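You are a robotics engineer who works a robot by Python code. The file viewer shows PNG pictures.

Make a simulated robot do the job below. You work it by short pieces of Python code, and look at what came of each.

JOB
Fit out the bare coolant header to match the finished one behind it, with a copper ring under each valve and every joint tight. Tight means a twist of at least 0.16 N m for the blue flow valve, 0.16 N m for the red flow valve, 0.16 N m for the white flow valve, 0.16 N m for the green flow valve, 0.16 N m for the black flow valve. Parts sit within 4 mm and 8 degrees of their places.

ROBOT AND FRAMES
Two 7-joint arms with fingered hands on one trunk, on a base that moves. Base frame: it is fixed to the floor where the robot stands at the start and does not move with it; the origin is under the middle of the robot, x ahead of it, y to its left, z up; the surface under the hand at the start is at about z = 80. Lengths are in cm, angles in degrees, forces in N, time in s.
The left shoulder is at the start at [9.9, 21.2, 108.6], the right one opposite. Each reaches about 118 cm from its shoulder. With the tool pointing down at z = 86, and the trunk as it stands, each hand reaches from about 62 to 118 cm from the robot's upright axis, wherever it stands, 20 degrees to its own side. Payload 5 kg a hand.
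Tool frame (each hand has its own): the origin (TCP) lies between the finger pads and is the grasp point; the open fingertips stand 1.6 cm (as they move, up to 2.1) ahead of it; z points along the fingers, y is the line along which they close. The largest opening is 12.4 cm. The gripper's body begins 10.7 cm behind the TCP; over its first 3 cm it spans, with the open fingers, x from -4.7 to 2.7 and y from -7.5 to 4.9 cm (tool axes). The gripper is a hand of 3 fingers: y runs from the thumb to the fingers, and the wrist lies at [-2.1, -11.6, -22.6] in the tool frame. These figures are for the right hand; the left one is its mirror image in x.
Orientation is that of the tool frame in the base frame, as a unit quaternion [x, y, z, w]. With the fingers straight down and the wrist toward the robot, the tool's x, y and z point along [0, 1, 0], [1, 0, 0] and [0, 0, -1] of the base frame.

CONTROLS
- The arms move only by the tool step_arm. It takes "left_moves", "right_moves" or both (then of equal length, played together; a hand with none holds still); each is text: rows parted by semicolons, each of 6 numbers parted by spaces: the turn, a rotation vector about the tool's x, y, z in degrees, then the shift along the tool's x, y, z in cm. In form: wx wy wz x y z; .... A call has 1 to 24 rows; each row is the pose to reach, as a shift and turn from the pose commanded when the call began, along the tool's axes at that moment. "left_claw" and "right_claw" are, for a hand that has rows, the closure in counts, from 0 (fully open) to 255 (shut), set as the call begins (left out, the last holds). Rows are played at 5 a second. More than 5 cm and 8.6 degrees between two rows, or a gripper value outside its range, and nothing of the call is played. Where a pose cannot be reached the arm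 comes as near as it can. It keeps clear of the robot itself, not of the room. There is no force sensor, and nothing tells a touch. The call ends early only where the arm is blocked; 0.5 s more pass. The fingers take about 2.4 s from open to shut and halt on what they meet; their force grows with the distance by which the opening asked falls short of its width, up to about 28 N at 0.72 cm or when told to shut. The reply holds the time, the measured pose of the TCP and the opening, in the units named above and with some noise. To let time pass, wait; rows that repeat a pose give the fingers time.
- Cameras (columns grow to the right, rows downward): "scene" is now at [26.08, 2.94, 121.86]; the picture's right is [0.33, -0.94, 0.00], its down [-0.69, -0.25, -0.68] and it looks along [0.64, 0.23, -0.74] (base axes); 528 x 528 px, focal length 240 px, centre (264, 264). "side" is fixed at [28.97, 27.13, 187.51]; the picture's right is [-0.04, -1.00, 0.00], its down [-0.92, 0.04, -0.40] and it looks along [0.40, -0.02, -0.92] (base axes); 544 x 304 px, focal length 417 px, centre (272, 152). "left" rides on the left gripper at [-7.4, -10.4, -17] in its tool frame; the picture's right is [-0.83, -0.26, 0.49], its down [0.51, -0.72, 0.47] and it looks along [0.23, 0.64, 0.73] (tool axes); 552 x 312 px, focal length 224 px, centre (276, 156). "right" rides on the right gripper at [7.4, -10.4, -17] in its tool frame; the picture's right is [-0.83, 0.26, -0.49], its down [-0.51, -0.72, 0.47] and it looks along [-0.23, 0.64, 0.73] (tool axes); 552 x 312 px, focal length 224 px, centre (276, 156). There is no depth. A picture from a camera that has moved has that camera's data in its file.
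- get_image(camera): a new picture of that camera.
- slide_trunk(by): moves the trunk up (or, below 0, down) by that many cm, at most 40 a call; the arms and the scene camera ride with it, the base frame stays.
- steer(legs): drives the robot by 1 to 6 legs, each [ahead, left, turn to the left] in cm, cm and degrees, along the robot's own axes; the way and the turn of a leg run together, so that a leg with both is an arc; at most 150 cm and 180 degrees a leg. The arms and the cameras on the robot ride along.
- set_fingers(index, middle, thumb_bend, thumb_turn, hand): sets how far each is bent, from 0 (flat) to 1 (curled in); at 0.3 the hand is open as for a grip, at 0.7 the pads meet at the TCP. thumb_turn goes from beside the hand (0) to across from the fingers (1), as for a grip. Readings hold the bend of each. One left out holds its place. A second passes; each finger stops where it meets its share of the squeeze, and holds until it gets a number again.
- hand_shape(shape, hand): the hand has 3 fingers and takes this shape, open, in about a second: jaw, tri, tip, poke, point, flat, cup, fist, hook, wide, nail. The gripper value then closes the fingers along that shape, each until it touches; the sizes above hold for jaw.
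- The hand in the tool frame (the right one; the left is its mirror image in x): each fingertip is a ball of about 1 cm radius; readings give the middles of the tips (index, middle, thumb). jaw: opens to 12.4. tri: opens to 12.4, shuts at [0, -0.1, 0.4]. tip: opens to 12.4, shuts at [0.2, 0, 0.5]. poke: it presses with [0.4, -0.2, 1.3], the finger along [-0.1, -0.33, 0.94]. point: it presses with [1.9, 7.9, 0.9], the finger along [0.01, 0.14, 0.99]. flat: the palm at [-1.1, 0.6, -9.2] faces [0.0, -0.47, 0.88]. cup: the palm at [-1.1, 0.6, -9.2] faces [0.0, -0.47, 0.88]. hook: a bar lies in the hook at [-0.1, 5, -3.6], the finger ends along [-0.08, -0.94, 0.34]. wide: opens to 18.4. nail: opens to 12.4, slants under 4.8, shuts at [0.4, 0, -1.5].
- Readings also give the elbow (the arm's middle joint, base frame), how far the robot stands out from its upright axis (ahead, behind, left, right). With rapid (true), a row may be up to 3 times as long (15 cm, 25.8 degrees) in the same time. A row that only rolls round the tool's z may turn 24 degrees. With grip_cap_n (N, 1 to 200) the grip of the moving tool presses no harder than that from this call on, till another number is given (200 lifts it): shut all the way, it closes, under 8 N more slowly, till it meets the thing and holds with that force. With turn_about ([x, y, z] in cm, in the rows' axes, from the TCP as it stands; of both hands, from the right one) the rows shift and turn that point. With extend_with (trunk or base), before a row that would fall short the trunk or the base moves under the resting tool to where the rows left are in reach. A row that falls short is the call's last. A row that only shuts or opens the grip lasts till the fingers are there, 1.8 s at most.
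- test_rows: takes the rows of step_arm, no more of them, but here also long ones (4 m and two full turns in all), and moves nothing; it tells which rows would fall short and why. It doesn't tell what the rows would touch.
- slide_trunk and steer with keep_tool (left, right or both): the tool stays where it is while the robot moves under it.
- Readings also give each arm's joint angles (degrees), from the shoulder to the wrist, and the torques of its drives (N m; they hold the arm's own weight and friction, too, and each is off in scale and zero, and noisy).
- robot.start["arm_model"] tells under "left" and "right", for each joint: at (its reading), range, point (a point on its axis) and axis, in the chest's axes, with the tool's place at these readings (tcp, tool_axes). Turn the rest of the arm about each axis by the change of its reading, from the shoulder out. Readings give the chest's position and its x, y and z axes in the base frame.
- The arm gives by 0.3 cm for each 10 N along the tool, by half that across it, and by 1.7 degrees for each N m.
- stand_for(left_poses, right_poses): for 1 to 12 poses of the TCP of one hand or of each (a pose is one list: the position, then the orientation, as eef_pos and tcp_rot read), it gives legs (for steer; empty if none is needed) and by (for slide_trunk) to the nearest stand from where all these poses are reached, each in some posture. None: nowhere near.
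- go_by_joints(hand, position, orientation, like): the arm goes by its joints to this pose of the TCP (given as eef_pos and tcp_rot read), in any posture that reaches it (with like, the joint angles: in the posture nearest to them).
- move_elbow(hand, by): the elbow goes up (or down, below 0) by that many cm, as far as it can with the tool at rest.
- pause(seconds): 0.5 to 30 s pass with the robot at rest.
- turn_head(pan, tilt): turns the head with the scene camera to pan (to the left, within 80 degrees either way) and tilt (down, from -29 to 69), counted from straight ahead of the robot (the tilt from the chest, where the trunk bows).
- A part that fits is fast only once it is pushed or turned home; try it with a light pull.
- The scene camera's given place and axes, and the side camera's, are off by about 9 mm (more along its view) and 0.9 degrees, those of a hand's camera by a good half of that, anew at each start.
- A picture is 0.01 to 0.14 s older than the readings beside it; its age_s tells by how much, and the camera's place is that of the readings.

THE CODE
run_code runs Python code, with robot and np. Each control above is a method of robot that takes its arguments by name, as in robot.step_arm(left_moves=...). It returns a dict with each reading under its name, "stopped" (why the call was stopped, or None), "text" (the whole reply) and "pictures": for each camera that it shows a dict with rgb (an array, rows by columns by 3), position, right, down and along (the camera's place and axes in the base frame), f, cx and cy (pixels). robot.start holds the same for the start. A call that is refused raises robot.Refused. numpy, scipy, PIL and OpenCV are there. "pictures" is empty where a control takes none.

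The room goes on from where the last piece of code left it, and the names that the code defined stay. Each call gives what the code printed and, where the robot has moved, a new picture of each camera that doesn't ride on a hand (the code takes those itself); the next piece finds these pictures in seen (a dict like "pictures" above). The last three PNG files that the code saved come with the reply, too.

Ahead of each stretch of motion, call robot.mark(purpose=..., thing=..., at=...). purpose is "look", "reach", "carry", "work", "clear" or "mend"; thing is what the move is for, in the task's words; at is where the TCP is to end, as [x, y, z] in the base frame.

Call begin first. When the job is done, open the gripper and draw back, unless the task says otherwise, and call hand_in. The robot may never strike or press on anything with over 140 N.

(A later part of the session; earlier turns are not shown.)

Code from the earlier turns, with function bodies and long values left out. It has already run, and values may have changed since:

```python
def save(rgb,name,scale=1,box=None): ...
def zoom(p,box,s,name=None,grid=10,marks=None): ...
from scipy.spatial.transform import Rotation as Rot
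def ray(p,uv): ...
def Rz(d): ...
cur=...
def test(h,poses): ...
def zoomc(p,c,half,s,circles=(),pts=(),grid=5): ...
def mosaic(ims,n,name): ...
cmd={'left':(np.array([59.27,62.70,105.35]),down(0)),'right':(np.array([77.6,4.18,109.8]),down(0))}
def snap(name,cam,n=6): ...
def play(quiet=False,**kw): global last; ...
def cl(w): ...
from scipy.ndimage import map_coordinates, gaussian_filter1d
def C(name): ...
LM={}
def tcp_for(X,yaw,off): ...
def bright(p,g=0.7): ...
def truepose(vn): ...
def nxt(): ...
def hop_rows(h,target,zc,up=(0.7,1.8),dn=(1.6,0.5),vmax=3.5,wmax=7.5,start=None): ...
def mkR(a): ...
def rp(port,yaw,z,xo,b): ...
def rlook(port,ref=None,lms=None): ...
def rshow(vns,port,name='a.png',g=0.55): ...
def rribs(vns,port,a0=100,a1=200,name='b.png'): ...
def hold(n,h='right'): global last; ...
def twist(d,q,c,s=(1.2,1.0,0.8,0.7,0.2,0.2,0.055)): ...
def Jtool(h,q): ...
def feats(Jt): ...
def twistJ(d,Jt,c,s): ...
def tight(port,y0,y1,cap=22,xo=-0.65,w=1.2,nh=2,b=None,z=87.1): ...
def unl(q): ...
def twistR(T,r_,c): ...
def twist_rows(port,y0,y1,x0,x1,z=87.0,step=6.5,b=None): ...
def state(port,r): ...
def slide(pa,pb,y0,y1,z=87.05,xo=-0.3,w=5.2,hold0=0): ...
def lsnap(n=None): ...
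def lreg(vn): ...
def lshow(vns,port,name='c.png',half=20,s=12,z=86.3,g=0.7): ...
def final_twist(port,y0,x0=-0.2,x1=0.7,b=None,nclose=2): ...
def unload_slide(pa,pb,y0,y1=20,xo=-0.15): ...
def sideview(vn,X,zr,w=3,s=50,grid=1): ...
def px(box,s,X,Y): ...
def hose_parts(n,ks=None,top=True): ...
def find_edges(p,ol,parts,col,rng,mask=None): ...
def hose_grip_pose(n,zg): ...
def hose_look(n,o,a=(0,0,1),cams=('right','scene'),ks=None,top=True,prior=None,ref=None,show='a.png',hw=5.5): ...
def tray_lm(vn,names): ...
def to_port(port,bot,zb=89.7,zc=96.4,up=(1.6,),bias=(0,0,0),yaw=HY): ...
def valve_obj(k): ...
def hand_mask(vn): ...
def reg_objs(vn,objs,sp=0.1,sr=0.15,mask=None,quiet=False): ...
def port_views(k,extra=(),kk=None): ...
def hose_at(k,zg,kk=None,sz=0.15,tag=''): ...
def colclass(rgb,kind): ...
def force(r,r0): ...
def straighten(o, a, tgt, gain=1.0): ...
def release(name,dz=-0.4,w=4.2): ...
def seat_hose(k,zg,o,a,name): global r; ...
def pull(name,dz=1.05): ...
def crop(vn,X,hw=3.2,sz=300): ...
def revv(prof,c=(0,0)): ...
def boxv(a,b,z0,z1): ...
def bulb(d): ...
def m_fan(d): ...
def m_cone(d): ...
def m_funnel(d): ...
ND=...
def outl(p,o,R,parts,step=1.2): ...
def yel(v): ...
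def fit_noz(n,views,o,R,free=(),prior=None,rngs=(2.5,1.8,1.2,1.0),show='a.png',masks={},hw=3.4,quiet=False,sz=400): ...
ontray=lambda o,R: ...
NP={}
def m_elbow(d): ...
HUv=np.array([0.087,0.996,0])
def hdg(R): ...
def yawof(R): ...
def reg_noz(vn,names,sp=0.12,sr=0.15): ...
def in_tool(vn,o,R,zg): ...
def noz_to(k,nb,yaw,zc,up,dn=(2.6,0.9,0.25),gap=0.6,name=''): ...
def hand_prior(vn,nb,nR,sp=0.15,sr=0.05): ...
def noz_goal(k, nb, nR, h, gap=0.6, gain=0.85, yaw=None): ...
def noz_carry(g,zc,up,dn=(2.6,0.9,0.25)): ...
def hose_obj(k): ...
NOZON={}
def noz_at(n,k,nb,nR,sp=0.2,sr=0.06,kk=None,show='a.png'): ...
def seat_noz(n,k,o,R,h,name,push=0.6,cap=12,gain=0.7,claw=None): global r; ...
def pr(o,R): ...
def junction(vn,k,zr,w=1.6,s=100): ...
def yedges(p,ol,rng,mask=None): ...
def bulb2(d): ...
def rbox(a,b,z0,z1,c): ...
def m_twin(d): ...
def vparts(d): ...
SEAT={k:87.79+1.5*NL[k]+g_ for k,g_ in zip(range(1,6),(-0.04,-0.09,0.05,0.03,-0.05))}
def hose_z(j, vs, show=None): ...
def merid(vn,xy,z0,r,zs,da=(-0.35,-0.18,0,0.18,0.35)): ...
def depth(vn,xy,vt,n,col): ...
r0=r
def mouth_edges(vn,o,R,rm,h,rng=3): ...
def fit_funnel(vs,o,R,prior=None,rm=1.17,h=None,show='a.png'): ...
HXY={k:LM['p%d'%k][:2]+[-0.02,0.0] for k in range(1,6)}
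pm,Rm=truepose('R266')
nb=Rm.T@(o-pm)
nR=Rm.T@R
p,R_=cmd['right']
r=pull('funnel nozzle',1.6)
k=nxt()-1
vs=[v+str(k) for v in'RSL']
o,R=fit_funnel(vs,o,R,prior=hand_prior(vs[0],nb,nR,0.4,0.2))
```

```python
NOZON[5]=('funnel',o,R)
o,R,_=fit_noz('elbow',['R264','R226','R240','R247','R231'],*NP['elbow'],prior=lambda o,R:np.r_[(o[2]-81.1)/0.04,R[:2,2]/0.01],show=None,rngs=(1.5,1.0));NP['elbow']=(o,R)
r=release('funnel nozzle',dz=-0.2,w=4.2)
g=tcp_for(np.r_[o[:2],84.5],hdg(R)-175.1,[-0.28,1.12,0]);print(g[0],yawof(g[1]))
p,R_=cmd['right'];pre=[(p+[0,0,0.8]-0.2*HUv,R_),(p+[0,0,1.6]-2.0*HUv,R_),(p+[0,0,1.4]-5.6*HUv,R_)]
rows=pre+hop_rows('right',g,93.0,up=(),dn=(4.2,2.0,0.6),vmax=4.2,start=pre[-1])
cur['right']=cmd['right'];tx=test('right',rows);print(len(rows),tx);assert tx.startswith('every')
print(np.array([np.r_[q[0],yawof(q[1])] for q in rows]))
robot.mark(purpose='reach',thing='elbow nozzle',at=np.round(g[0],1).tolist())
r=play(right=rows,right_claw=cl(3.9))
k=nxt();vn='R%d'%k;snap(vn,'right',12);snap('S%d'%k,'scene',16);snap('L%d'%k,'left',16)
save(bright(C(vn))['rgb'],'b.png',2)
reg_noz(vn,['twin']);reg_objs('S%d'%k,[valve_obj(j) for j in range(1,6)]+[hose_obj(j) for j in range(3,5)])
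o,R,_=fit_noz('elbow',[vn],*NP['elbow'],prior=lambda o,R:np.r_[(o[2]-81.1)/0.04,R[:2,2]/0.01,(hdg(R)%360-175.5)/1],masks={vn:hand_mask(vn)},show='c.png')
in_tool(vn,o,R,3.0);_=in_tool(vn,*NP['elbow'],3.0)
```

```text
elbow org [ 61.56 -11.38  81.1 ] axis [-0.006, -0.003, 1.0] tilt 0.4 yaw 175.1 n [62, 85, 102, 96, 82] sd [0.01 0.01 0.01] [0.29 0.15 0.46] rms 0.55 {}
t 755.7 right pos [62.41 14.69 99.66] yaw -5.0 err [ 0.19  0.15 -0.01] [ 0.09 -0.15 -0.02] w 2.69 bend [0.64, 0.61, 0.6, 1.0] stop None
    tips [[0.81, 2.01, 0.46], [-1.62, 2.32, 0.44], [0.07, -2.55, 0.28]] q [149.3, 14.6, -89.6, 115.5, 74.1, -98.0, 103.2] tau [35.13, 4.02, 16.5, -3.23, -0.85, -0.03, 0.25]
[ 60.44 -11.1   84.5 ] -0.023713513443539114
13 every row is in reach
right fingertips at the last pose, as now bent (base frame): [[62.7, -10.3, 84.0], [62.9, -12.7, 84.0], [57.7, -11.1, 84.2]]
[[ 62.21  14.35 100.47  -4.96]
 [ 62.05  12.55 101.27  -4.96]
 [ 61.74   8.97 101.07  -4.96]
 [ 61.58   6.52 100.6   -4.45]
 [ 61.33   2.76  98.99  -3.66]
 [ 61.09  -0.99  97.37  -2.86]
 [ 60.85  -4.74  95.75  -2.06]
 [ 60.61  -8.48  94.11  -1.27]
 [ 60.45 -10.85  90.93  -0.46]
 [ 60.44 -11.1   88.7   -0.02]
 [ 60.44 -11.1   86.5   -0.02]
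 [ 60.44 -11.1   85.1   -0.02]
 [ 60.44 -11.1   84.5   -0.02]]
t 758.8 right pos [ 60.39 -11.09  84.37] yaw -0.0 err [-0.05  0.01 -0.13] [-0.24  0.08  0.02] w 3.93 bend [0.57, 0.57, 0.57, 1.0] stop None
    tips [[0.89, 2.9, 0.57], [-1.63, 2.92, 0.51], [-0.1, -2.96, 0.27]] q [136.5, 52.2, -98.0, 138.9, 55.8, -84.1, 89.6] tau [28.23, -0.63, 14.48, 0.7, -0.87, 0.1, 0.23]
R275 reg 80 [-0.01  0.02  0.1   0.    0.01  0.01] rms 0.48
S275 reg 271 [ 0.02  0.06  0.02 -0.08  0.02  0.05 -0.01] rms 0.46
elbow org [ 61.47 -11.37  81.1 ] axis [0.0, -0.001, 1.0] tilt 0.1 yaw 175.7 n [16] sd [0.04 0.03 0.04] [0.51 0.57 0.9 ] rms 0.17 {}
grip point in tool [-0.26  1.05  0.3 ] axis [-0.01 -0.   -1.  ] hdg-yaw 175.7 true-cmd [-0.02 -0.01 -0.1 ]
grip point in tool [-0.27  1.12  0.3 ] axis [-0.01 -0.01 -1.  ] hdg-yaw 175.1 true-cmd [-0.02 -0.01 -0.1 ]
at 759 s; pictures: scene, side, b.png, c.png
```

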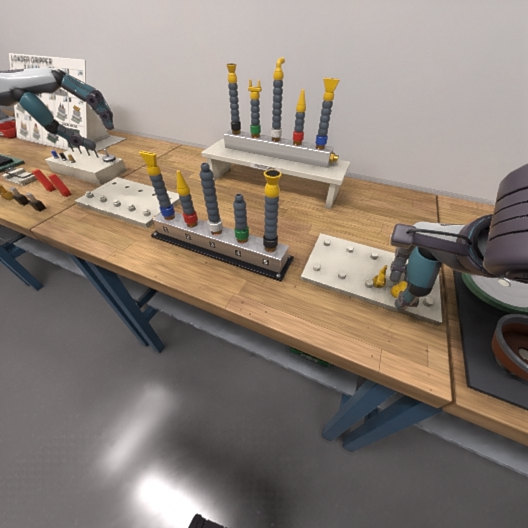

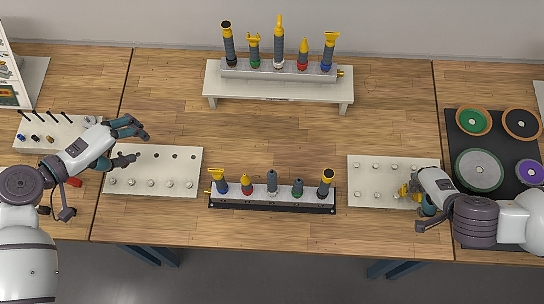

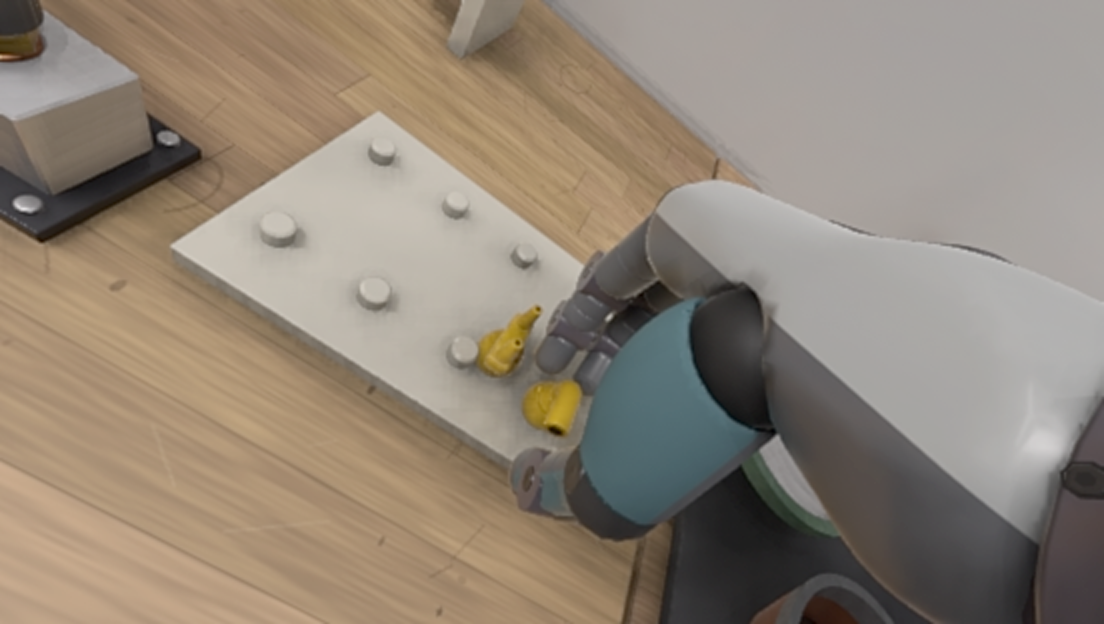

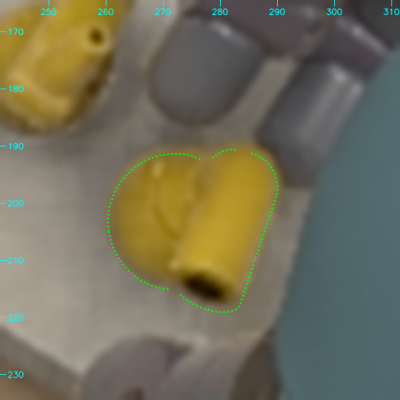

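```python
p,R_=cmd['right'];p1=p+[0,0,0.15]
r=play(right=[(p1,R_)]*4,right_claw=cl(0.7),grip_cap_n=8)
k=nxt();vn='R%d'%k;snap(vn,'right',12);snap('S%d'%k,'scene',14);reg_noz(vn,['twin']);reg_objs('S%d'%k,[valve_obj(j) for j in range(1,6)]+[hose_obj(j) for j in range(3,5)])
o,R,_=fit_noz('elbow',[vn,'S%d'%k],*NP['elbow'],prior=lambda o,R:np.r_[(o[2]-81.1)/0.1,R[:2,2]/0.05],masks={vn:hand_mask(vn)},show='c.png',sz=600)
nb,nR=in_tool(vn,o,R,3.0)
```

```text
t 760.1 right pos [ 60.47 -11.23  84.6 ] yaw -0.1 err [ 0.03 -0.13 -0.05] [-0.4   0.08 -0.06] w 2.01 bend [0.65, 0.63, 0.63, 1.0] stop None
    tips [[0.75, 1.78, 0.49], [-1.66, 2.03, 0.59], [-0.01, -1.93, 0.3]] q [136.7, 52.3, -97.9, 138.9, 56.1, -84.3, 89.5] tau [26.74, -3.09, 15.27, 2.0, -0.56, 0.19, 0.22]
R276 reg 74 [-0.06 -0.08  0.06  0.01  0.    0.  ] rms 0.48
S276 reg 274 [ 0.04  0.06  0.01 -0.07  0.03  0.05 -0.01] rms 0.49
elbow org [ 61.42 -11.3   81.13] axis [-0.007, -0.044, 0.999] tilt 2.6 yaw 173.2 n [20, 18] sd [0.06 0.04 0.09] [1.69 1.65 4.1 ] rms 0.40 {}
grip point in tool [-0.25  0.95  0.58] axis [-0.05 -0.01 -1.  ] hdg-yaw 173.3 true-cmd [ 0.02 -0.08  0.06]
at 760 s; pictures: scene, side, c.png
```

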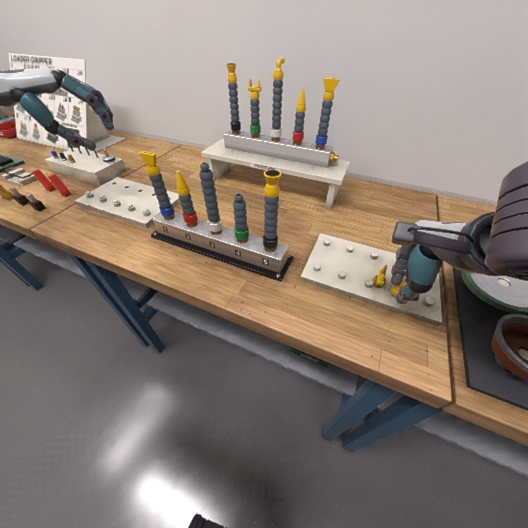

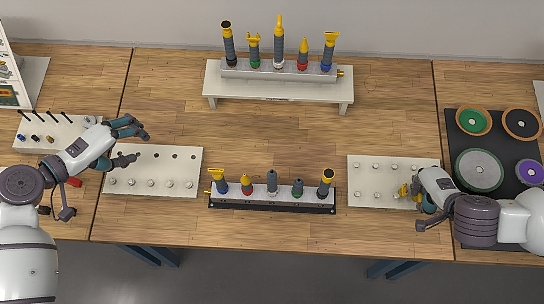

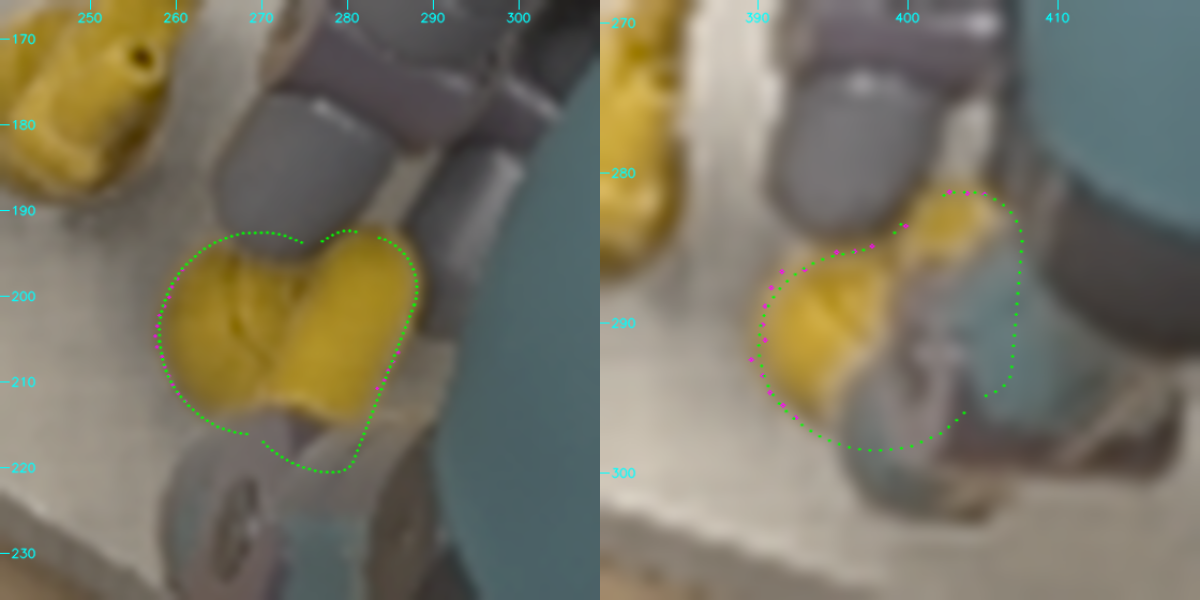

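```python
robot.mark(purpose='carry',thing='elbow nozzle to the 7-link hose',at=[62.2,27.1,101.9])
p,R_=cmd['right']
r=play(right=[(p+[0,0,0.1],R_),(p+[0,0,0.45],R_),(p+[0,0,0.9],R_)])
k=nxt();vn='R%d'%k;snap(vn,'right',12);snap('S%d'%k,'scene',14);reg_noz(vn,['twin']);reg_objs('S%d'%k,[valve_obj(j) for j in range(1,6)]+[hose_obj(j) for j in range(3,5)]);pm,Rm=truepose(vn)
o,R,_=fit_noz('elbow',[vn,'S%d'%k],pm+Rm@nb,Rm@nR,prior=hand_prior(vn,nb,nR,0.3,0.15),masks={vn:hand_mask(vn)},show='c.png',sz=600)
nb1,nR1=in_tool(vn,o,R,3.0)
mosaic([zoom(bright(C(v)),(250,165,320,240),8) for v in('R%d'%(k-1),vn)],2,'b.png')
```

```text
t 761.1 right pos [ 60.39 -11.07  85.48] yaw 0.0 err [-0.05  0.03 -0.07] [-0.32  0.    0.02] w 1.99 bend [0.68, 0.63, 0.63, 1.0] stop None
    tips [[0.9, 1.44, 0.34], [-1.66, 2.03, 0.59], [0.07, -1.81, 0.25]] q [137.2, 52.3, -97.1, 138.9, 57.2, -84.7, 89.2] tau [27.79, -2.16, 15.75, 1.43, -0.79, 0.29, 0.29]
R277 reg 77 [-0.05  0.05  0.05  0.02  0.01  0.01] rms 0.50
S277 reg 274 [ 0.    0.07  0.02 -0.06  0.01  0.04 -0.  ] rms 0.47
elbow org [ 61.39 -11.34  81.82] axis [0.05, -0.045, 0.998] tilt 3.8 yaw 169.3 n [19, 14] sd [0.1  0.06 0.17] [2.13 3.22 4.93] rms 0.34 {}
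grip point in tool [-0.37  1.14  0.65] axis [-0.05  0.05 -1.  ] hdg-yaw 169.4 true-cmd [-0.03  0.   -0.09]
at 761 s; pictures: scene, side, c.png, b.png
```

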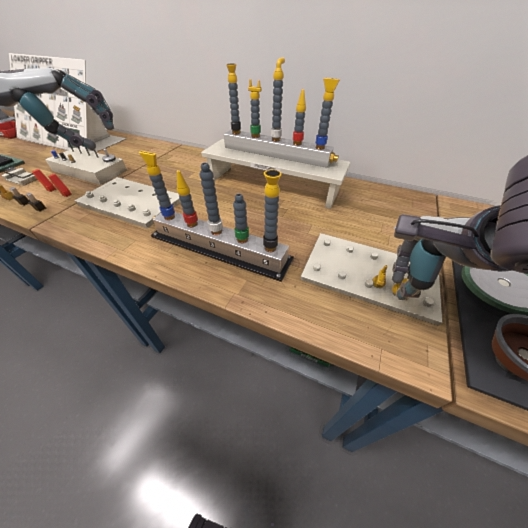

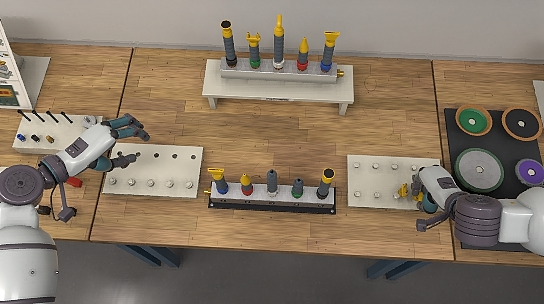

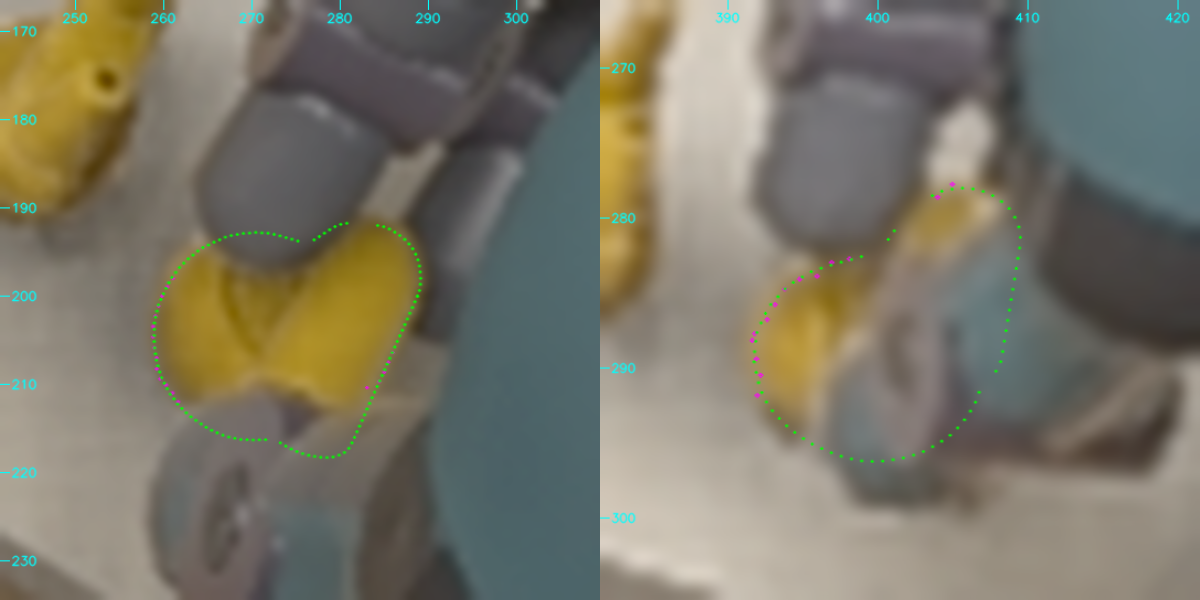

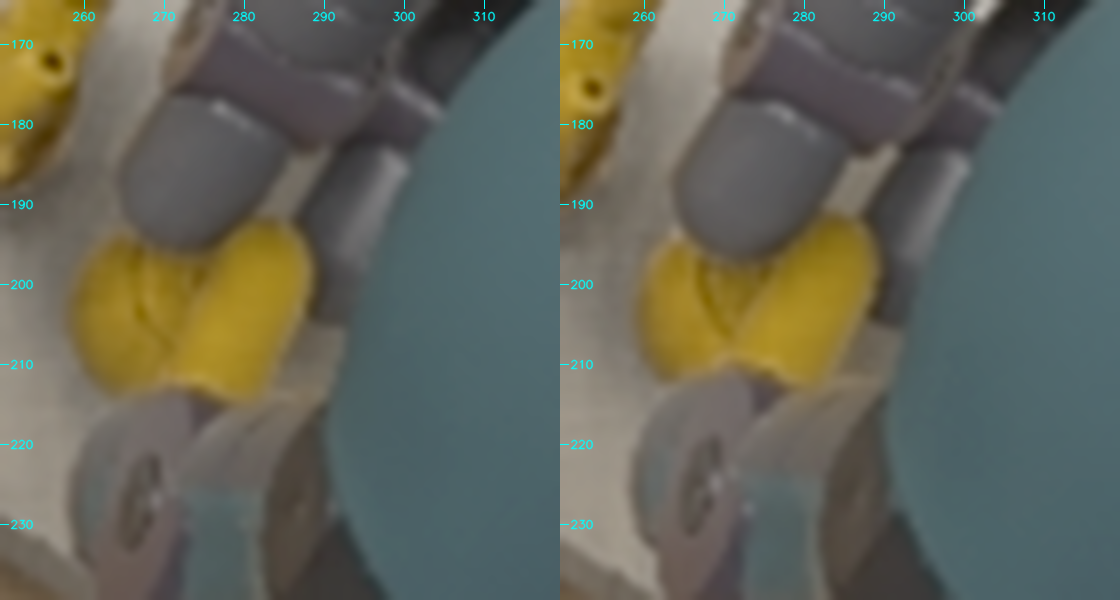

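```python
r=robot.pause(seconds=1.5);print(r['right_fingertips'],r['right_grip_width'])
k2=nxt();v2='R%d'%k2;snap(v2,'right',14)
A_=C(vn)['rgb'].astype(float);B_=C(v2)['rgb'].astype(float)
mosaic([zoom(bright(C(v)),(250,165,320,240),7) for v in(vn,v2)]+[zoom({'rgb':np.clip(128+(B_-A_)*4,0,255).astype(np.uint8)},(250,165,320,240),7)],3,'b.png')
```

```text
[[0.9, 1.44, 0.34], [-1.66, 2.03, 0.59], [0.04, -1.91, 0.35]] 1.81
at 763 s; pictures: scene, side, b.png
```

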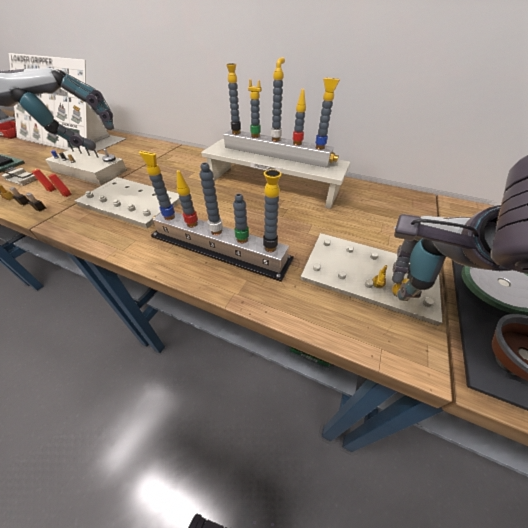

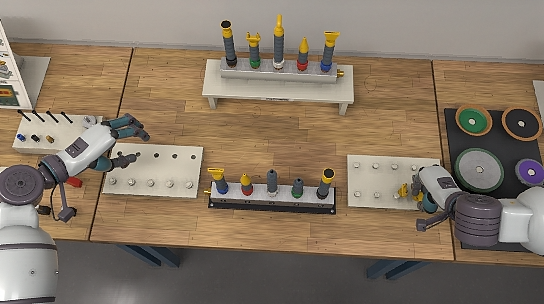

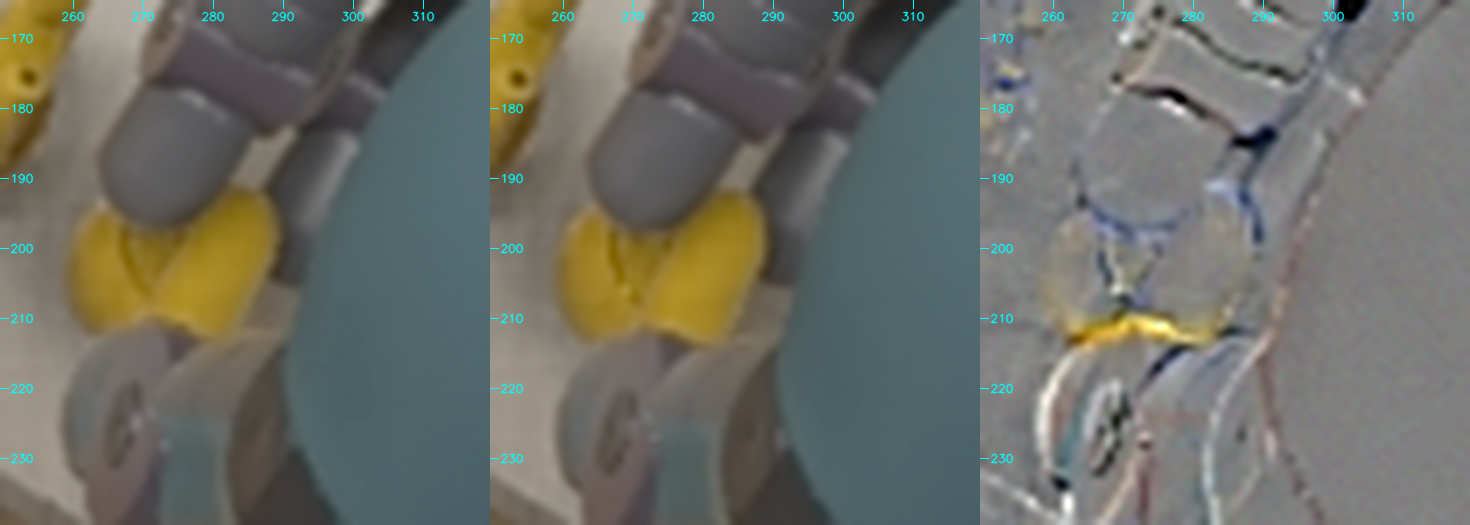

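```python
nb,nR=nb1+[0,-0.05,0],nR1
g=noz_goal(3,nb,nR,174,gain=0.6,gap=0.8);print(g[0],yawof(g[1]))
r=noz_carry(g,106.2,(0.6,2.6,6,9.6,13.2,16.6),dn=(1.2,0.3));r0=r
o,R,nb,nR=noz_at('elbow',3,nb,nR,sp=0.25,sr=0.12)
```

```text
[ 62.12  26.95 103.91] 4.691248945263638
t 766.9 right pos [ 62.13  26.86 103.95] yaw 4.5 err [ 0.01 -0.09  0.04] [-0.03 -0.08 -0.21] w 1.95 bend [0.67, 0.64, 0.63, 1.0] stop None
    tips [[0.81, 1.45, 0.48], [-1.66, 1.94, 0.48], [0.04, -1.91, 0.35]] q [153.5, 2.4, -88.8, 101.7, 77.3, -91.8, 94.2] tau [32.65, 8.28, 16.1, -4.54, -1.09, 0.1, 0.23]
R279 reg 335 [ 0.    0.07  0.16 -0.06 -0.08 -0.05  0.2 ] rms 0.56
S279 reg 414 [-0.03  0.01  0.1  -0.07  0.06  0.05 -0.01] rms 0.48
L279 reg 432 [ 0.1  -0.02  0.05  0.16 -0.1  -0.04  0.1 ] rms 0.60
elbow org [ 63.39  26.63 100.27] axis [-0.029, -0.02, 0.999] tilt 2.0 yaw 172.1 n [21, 41, 74] sd [0.01 0.02 0.01] [1.17 0.63 2.68] rms 0.59 {}
bottom-hose [ 0.2  -0.07] to go 1.93 in tool [-0.24  1.08  3.85] true-cmd [ 0.04 -0.04  0.17]
at 767 s; pictures: scene, side, a.png
```

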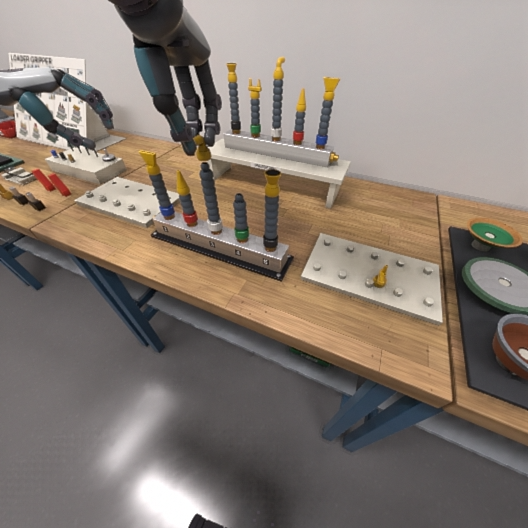

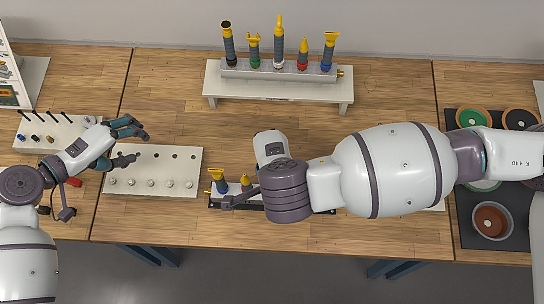

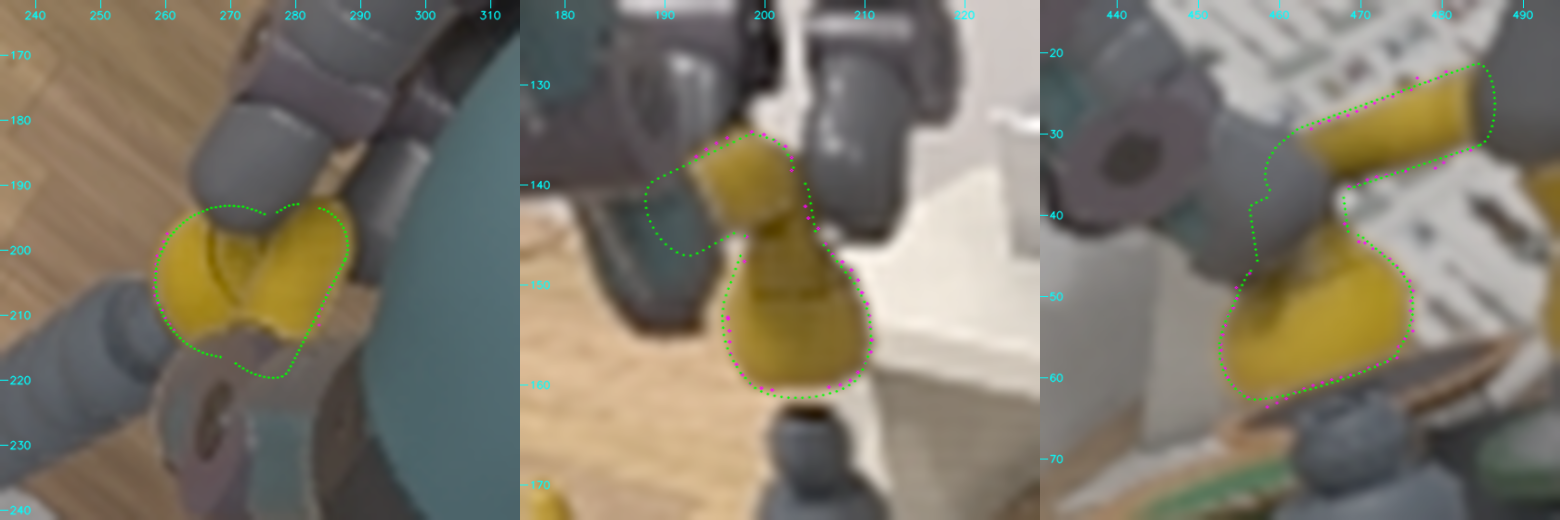

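```python
def line_edge(vn,a,b,rng=2.0,n=25):
    p=C(vn);a,b=np.array(a,float),np.array(b,float);t=(b-a)/np.linalg.norm(b-a);nr=np.array([t[1],-t[0]]);ss=np.arange(-rng-1,rng+1.01,0.05);pts=[]
    for f in np.linspace(0,1,n):
        Q=a+(b-a)*f+ss[:,None]*nr;v=np.stack([map_coordinates(p['rgb'][...,c].astype(float),[Q[:,1],Q[:,0]],order=3,mode='nearest') for c in range(3)],1)
        g=np.linalg.norm(gaussian_filter1d(v,8,axis=0,order=1,mode='nearest'),axis=1);j=20+np.argmax(g[20:-20]);pts.append(Q[j])
    return np.array(pts)
m2=lambda u:(u[1]<199.5 and 263<u[0]<283) or u[1]>211.5
ims=[]
for vn_,oo,RR in[('R275',*NP['elbow']),('R279',o,R)]:
    ims.append(zoomc(bright(C(vn_),0.8),(276,204),19,20,pts=[q[4] for q in outl(C(vn_),oo,RR,m_elbow(ND['elbow']),1.5)],grid=5))
mosaic(ims,2,'b.png')
for h0 in(-4,0,4):
    o_,R_,_=fit_noz('elbow',['R279','S279','L279'],o,Rz(h0)@R,masks={'R279':m2},rngs=(1.5,1.0,0.8),show='a.png',sz=520,hw=4)
_=fit_noz('elbow',['R275'],*NP['elbow'],prior=lambda o,R:np.r_[(o[2]-81.1)/0.04,R[:2,2]/0.005],masks={'R275':m2},rngs=(1.5,1.0,0.8),show=None)
```

```text
elbow org [ 63.39  26.68 100.25] axis [-0.028, -0.081, 0.996] tilt 4.9 yaw 163.8 n [29, 29, 69] sd [0.01 0.02 0.01] [0.74 0.59 2.88] rms 0.53 {}
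elbow org [ 63.39  26.68 100.25] axis [-0.03, -0.077, 0.997] tilt 4.7 yaw 167.5 n [30, 29, 67] sd [0.01 0.02 0.01] [0.73 0.61 2.7 ] rms 0.53 {}
elbow org [ 63.39  26.68 100.25] axis [-0.029, -0.073, 0.997] tilt 4.5 yaw 169.9 n [30, 34, 68] sd [0.01 0.02 0.01] [0.72 0.62 2.59] rms 0.55 {}
elbow org [ 61.52 -11.35  81.12] axis [0.004, -0.001, 1.0] tilt 0.2 yaw 175.6 n [35] sd [0.04 0.03 0.04] [0.27 0.28 1.32] rms 0.55 {}
at 767 s; pictures: b.png, a.png
```

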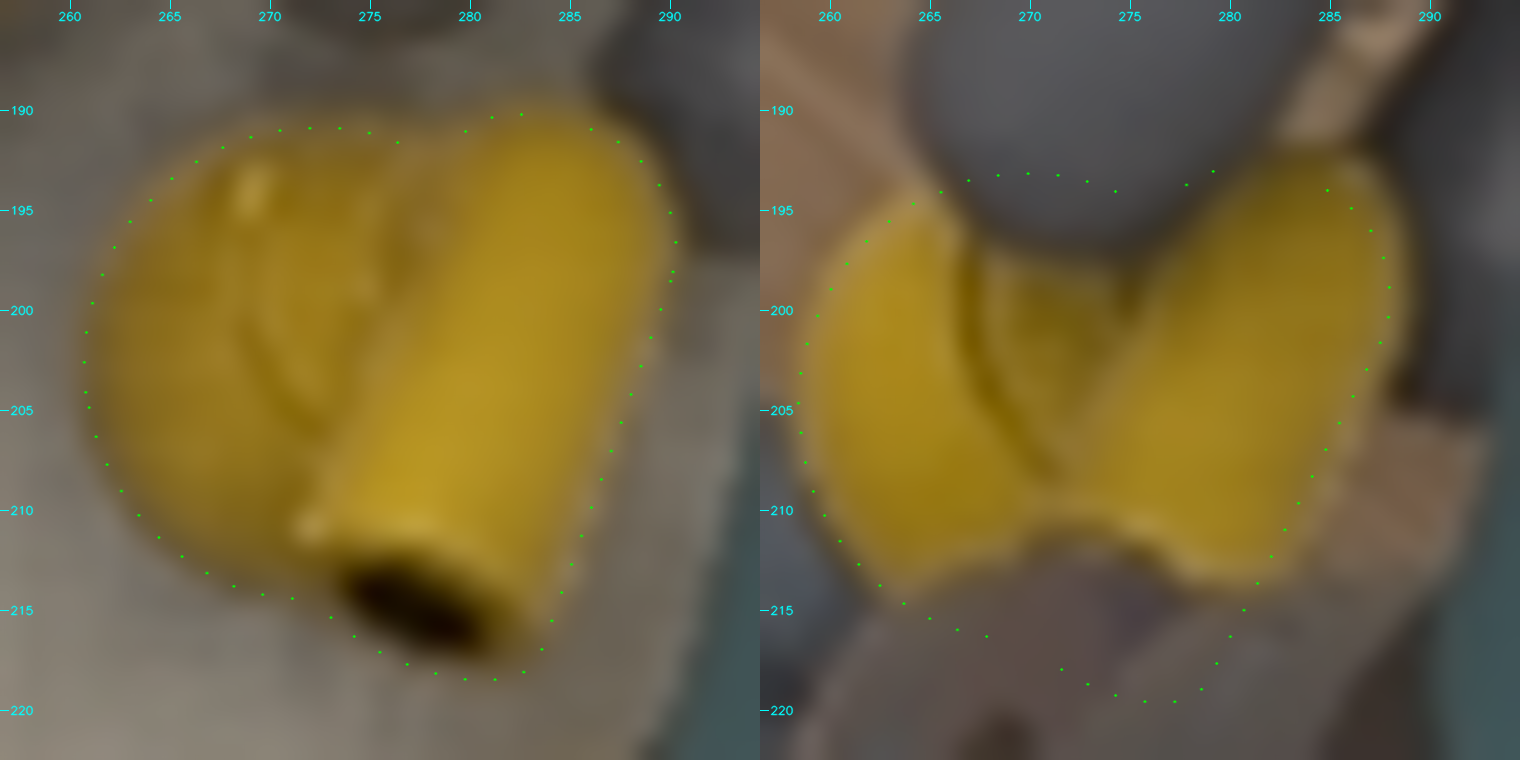

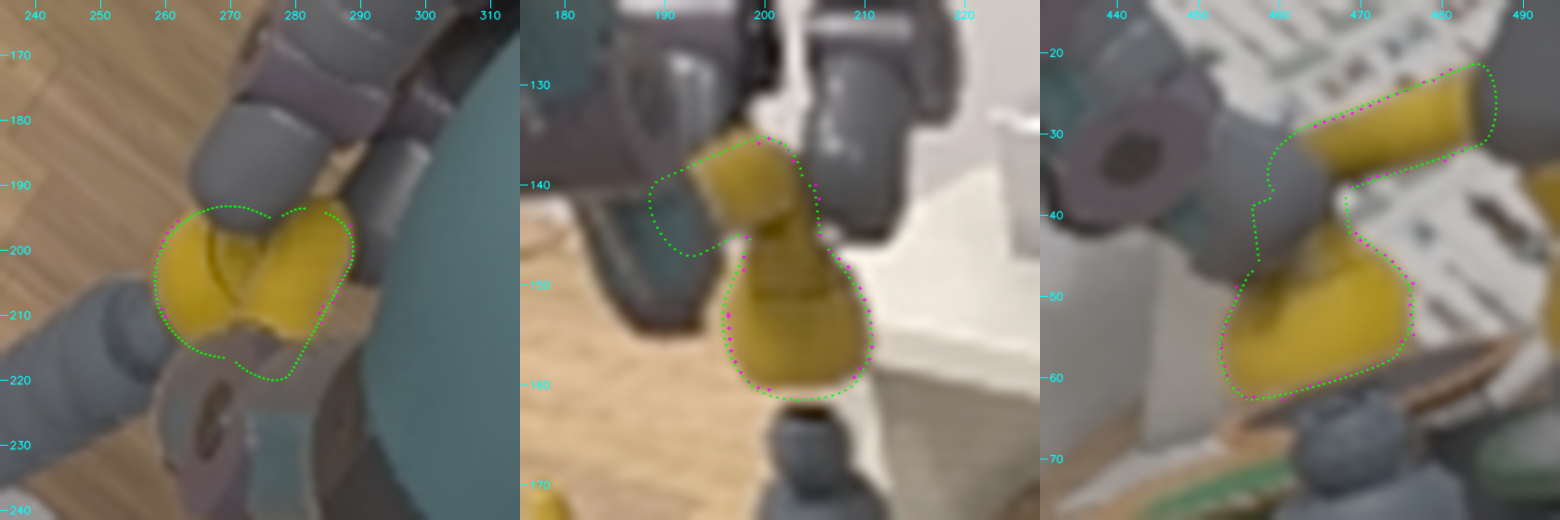

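```python
def edge_plane(vn,a,b,rng=1.3,chan=None):
    p=C(vn);a,b=np.array(a,float),np.array(b,float)
    for it in range(2):
        t=(b-a)/np.linalg.norm(b-a);nr=np.array([t[1],-t[0]]);ss=np.arange(-rng-1.5,rng+1.51,0.05);pts=[]
        for f in np.linspace(0,1,25):
            Q=a+(b-a)*f+ss[:,None]*nr;v=np.stack([map_coordinates(p['rgb'][...,c].astype(float),[Q[:,1],Q[:,0]],order=3,mode='nearest') for c in range(3)],1)
            w=(v[:,0]+v[:,1])/2-v[:,2] if chan is None else v[:,chan]
            g=np.abs(gaussian_filter1d(w,10,order=1,mode='nearest'));j=30+np.argmax(g[30:-30]);pts.append(ss[j])
        c=np.polyfit(np.linspace(0,1,25),pts,1);res=np.std(pts-np.polyval(c,np.linspace(0,1,25)));a,b=a+nr*c[1],b+nr*(c[0]+c[1])
    n=np.cross(ray(p,a),ray(p,b));print(vn,np.round(a,1),np.round(b,1),'res %.2f'%res,'angle %.1f'%np.degrees(np.arctan2(*(b-a))));return n/np.linalg.norm(n)
def dirfrom(n,dz):
    hs=np.radians(np.arange(140,210,0.05));D=np.c_[np.cos(hs),np.sin(hs),np.full(len(hs),dz)];return np.degrees(hs[np.argmin(np.abs(D@n))])
n1=edge_plane('R275',(289.7,200),(284,213.5));print('tray',dirfrom(n1,0.03))
n2=edge_plane('R279',(288.3,201.5),(283.3,211.5))
nL=[edge_plane('L279',(466,28.7),(480,23)),edge_plane('L279',(469,36.2),(481,32))]
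for n in nL:
    d=np.cross(n,n2);d/=np.linalg.norm(d);d*=-np.sign(d[0]);print(d,np.degrees(np.arctan2(d[1],d[0])))
print([dirfrom(n2,z) for z in(-0.06,-0.03,0,0.03)])
```

```text
R275 [289.1 199.8] [284.2 213.6] res 0.05 angle -19.7
tray 174.7000000000079
R279 [288.2 201.5] [282.9 211.3] res 0.13 angle -28.4
L279 [465.9  28.6] [480.  23.] res 0.16 angle 111.6
L279 [468.5  34.8] [481.  32.] res 0.14 angle 102.5
[-0.98  0.17  0.04] 170.1718846509305
[-0.99  0.1  -0.14] 173.96277243387888
[np.float64(172.35000000000738), np.float64(171.75000000000722), np.float64(171.10000000000707), np.float64(170.50000000000693)]
at 767 s; pictures: none, as the robot has not moved
```

```python
o=np.array([63.39,26.66,100.26]);R=Rot.from_rotvec([0.05,-0.02,0]).as_matrix()@Rz(171.5);print(R[:,2],hdg(R))
pm,Rm=truepose('R279');nb=Rm.T@(o-pm);nR=Rm.T@R
p0,R0=cmd['right'];w=np.cross(R[:,2],[0,0,1.]);Rr=Rot.from_rotvec(w).as_matrix();Rr=Rz(175-hdg(Rr@R))@Rr
p=o+Rr@(p0-o)+np.r_[HXY[3]-o[:2],0];R1=Rr@R0;tg=o[2]-SEAT[3];print(p-p0,yawof(R1),tg)
r=play(right=[(p+[0,0,-0.25],R1),(p+[0,0,-tg+1.1],R1),(p+[0,0,-tg+0.7],R1)]);print(force(r,r0))
o,R,nb2,nR2=noz_at('elbow',3,nb,nR,sp=0.25,sr=0.06)
```

```text
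[-0.02 -0.05  1.  ] 171.48140157917808
[-0.16  0.15  0.01] 8.241105353489974 1.9200000000000017
t 768.0 right pos [ 61.88  27.11 102.76] yaw 8.0 err [-0.08  0.01  0.07] [ 0.32  0.12 -0.19] w 1.95 bend [0.67, 0.64, 0.63, 1.0] stop None
    tips [[0.81, 1.45, 0.48], [-1.66, 1.94, 0.48], [0.04, -1.91, 0.35]] q [152.7, 1.9, -89.1, 101.1, 77.7, -91.4, 89.9] tau [33.19, 7.04, 16.98, -3.54, -0.65, 0.24, 0.1]
[ 0.1 -2.1 -1. ]
R280 reg 322 [ 0.01 -0.05  0.24 -0.06 -0.16 -0.21  0.21] rms 0.52
S280 reg 411 [-0.01 -0.    0.09 -0.05  0.06  0.06 -0.01] rms 0.48
L280 reg 437 [ 0.11 -0.02  0.04  0.16 -0.08 -0.06  0.1 ] rms 0.60
elbow org [63.11 26.79 99.14] axis [-0.01, -0.045, 0.999] tilt 2.7 yaw 176.1 n [18, 39, 70] sd [0.01 0.02 0.01] [0.94 0.63 2.21] rms 0.56 {}
bottom-hose [-0.07  0.08] to go 0.80 in tool [-0.14  1.07  3.81] true-cmd [ 0.01 -0.04  0.23]
at 768 s; pictures: scene, side, a.png
```

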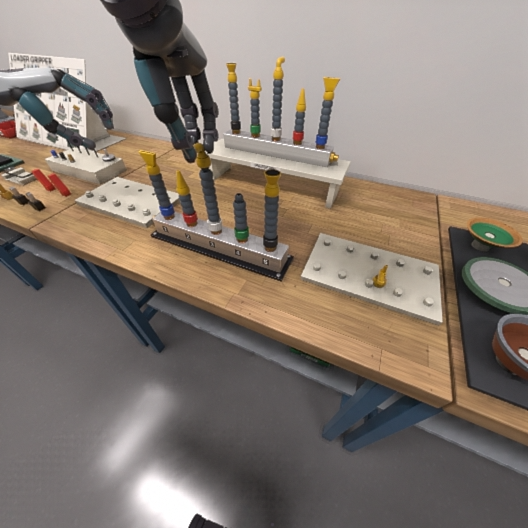

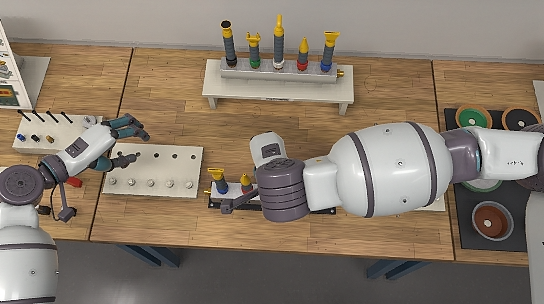

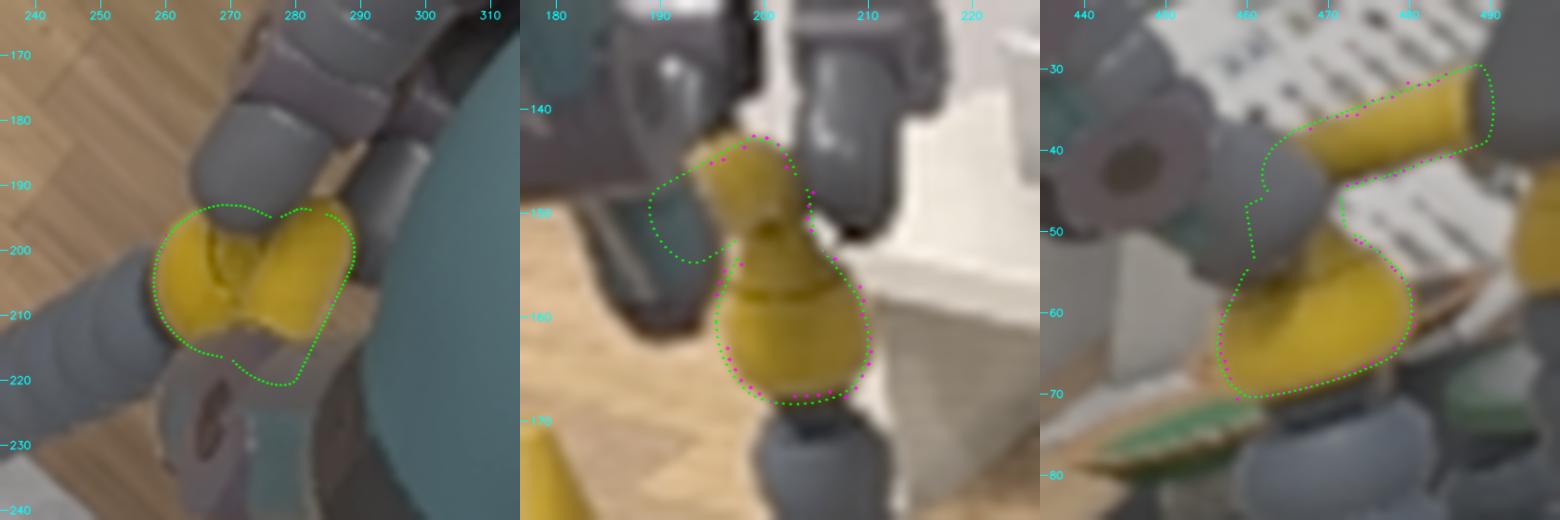

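```python
p,R_=cmd['right']
robot.mark(purpose='work',thing='elbow nozzle on the 7-link hose',at=np.round(p+[0,0,-0.6],1).tolist())
d=np.array([0.06,0.06,0])
r=play(right=[(p+d*0.6+[0,0,-0.35],R_),(p+d+[0,0,-0.7],R_),(p+d+[0,0,-1.0],R_),(p+d+[0,0,-1.25],R_)],grip_cap_n=12);print(force(r,r0))
o,R,nb2,nR2=noz_at('elbow',3,nb,nR,sp=0.4,sr=0.1)
```

```text
t 769.1 right pos [ 61.79  27.21 102.03] yaw 8.0 err [-0.23  0.05  0.59] [ 0.28 -0.46 -0.26] w 1.89 bend [0.67, 0.64, 0.64, 1.0] stop None
    tips [[0.81, 1.45, 0.48], [-1.66, 1.94, 0.48], [-0.05, -1.79, 0.27]] q [152.1, 1.7, -89.6, 101.6, 76.7, -91.3, 90.6] tau [28.1, 5.29, 12.75, -1.24, 0.17, 0.35, 0.29]
[ 1.4 -1.4  8.2]
R281 reg 322 [-0.02  0.05  0.09 -0.07 -0.13 -0.15  0.27] rms 0.52
S281 reg 390 [-0.04 -0.    0.09 -0.04  0.07  0.03 -0.02] rms 0.47
L281 reg 439 [ 0.02  0.18 -0.06  0.22  0.06 -0.08  0.05] rms 0.60
elbow org [63.15 26.78 98.42] axis [-0.033, -0.022, 0.999] tilt 2.3 yaw 172.6 n [17, 34, 67] sd [0.01 0.02 0.02] [1.18 0.74 2.58] rms 0.63 {}
bottom-hose [-0.04  0.07] to go 0.08 in tool [-0.25  1.09  3.71] true-cmd [-0.08 -0.02  0.64]
at 769 s; pictures: scene, side, a.png
```

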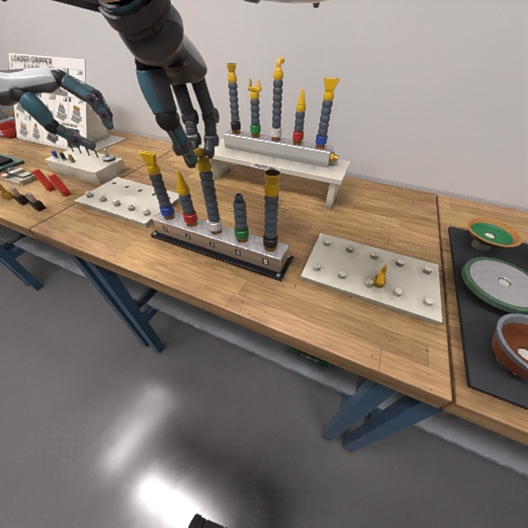

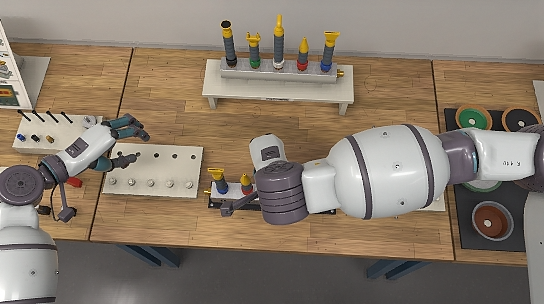

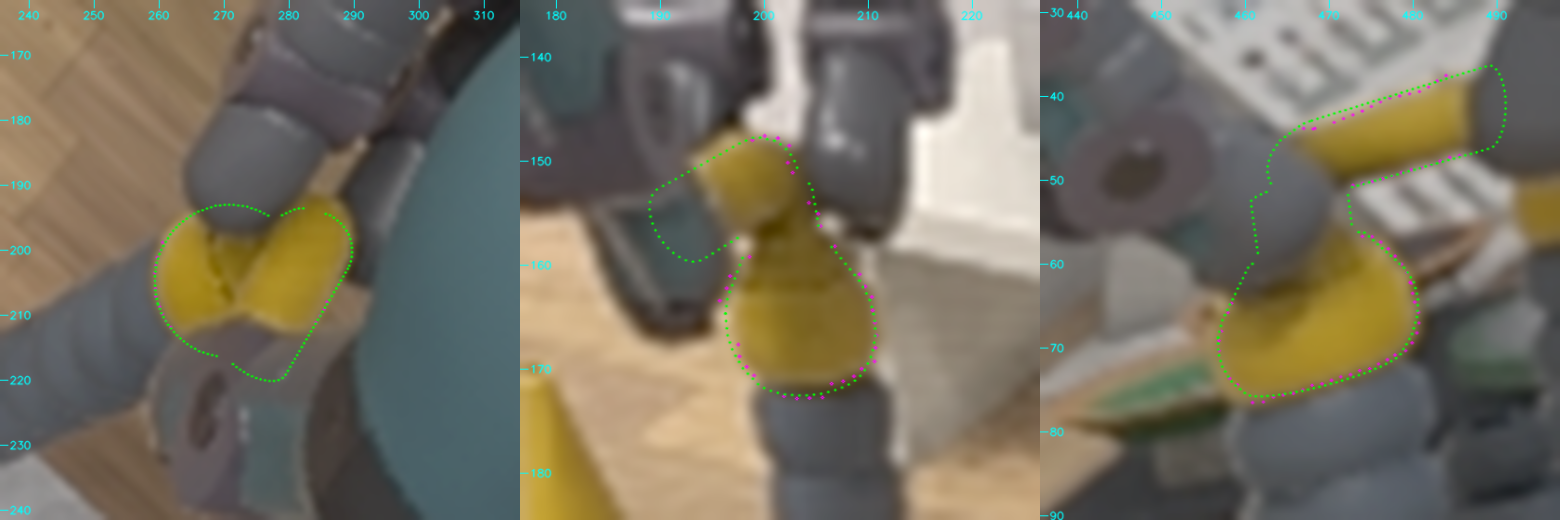

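```python
p,R_=cmd['right']
r=play(right=[(p+[0.05,0,-0.25],R_),(p+[0.08,0,-0.5],R_)],grip_cap_n=15);print(force(r,r0))
o,R,nb2,nR2=noz_at('elbow',3,nb,nR,sp=0.4,sr=0.1)
```

```text
t 769.9 right pos [ 62.14  27.2  101.75] yaw 7.9 err [0.04 0.04 0.81] [ 0.35 -0.38 -0.33] w 1.86 bend [0.7, 0.64, 0.64, 1.0] stop None
    tips [[0.95, 1.29, 0.39], [-1.73, 1.95, 0.51], [-0.05, -1.79, 0.27]] q [151.9, 1.7, -89.7, 101.6, 76.4, -91.2, 90.6] tau [27.12, 4.76, 10.88, -0.97, 0.06, 0.42, 0.38]
[ 2.   0.3 11.4]
R282 reg 330 [-0.11  0.18  0.17  0.02 -0.2  -0.09  0.22] rms 0.57
S282 reg 382 [-0.07  0.    0.1  -0.05  0.04  0.02 -0.  ] rms 0.47
L282 reg 434 [-0.01  0.07  0.05  0.11 -0.03 -0.13  0.09] rms 0.56
elbow org [63.16 26.78 98.27] axis [-0.029, -0.037, 0.999] tilt 2.7 yaw 174.1 n [16, 34, 65] sd [0.01 0.03 0.01] [1.25 0.76 2.85] rms 0.57 {}
bottom-hose [-0.03  0.07] to go -0.07 in tool [-0.19  1.05  3.62] true-cmd [-0.1  -0.08  0.9 ]
at 770 s; pictures: scene, side, a.png
```

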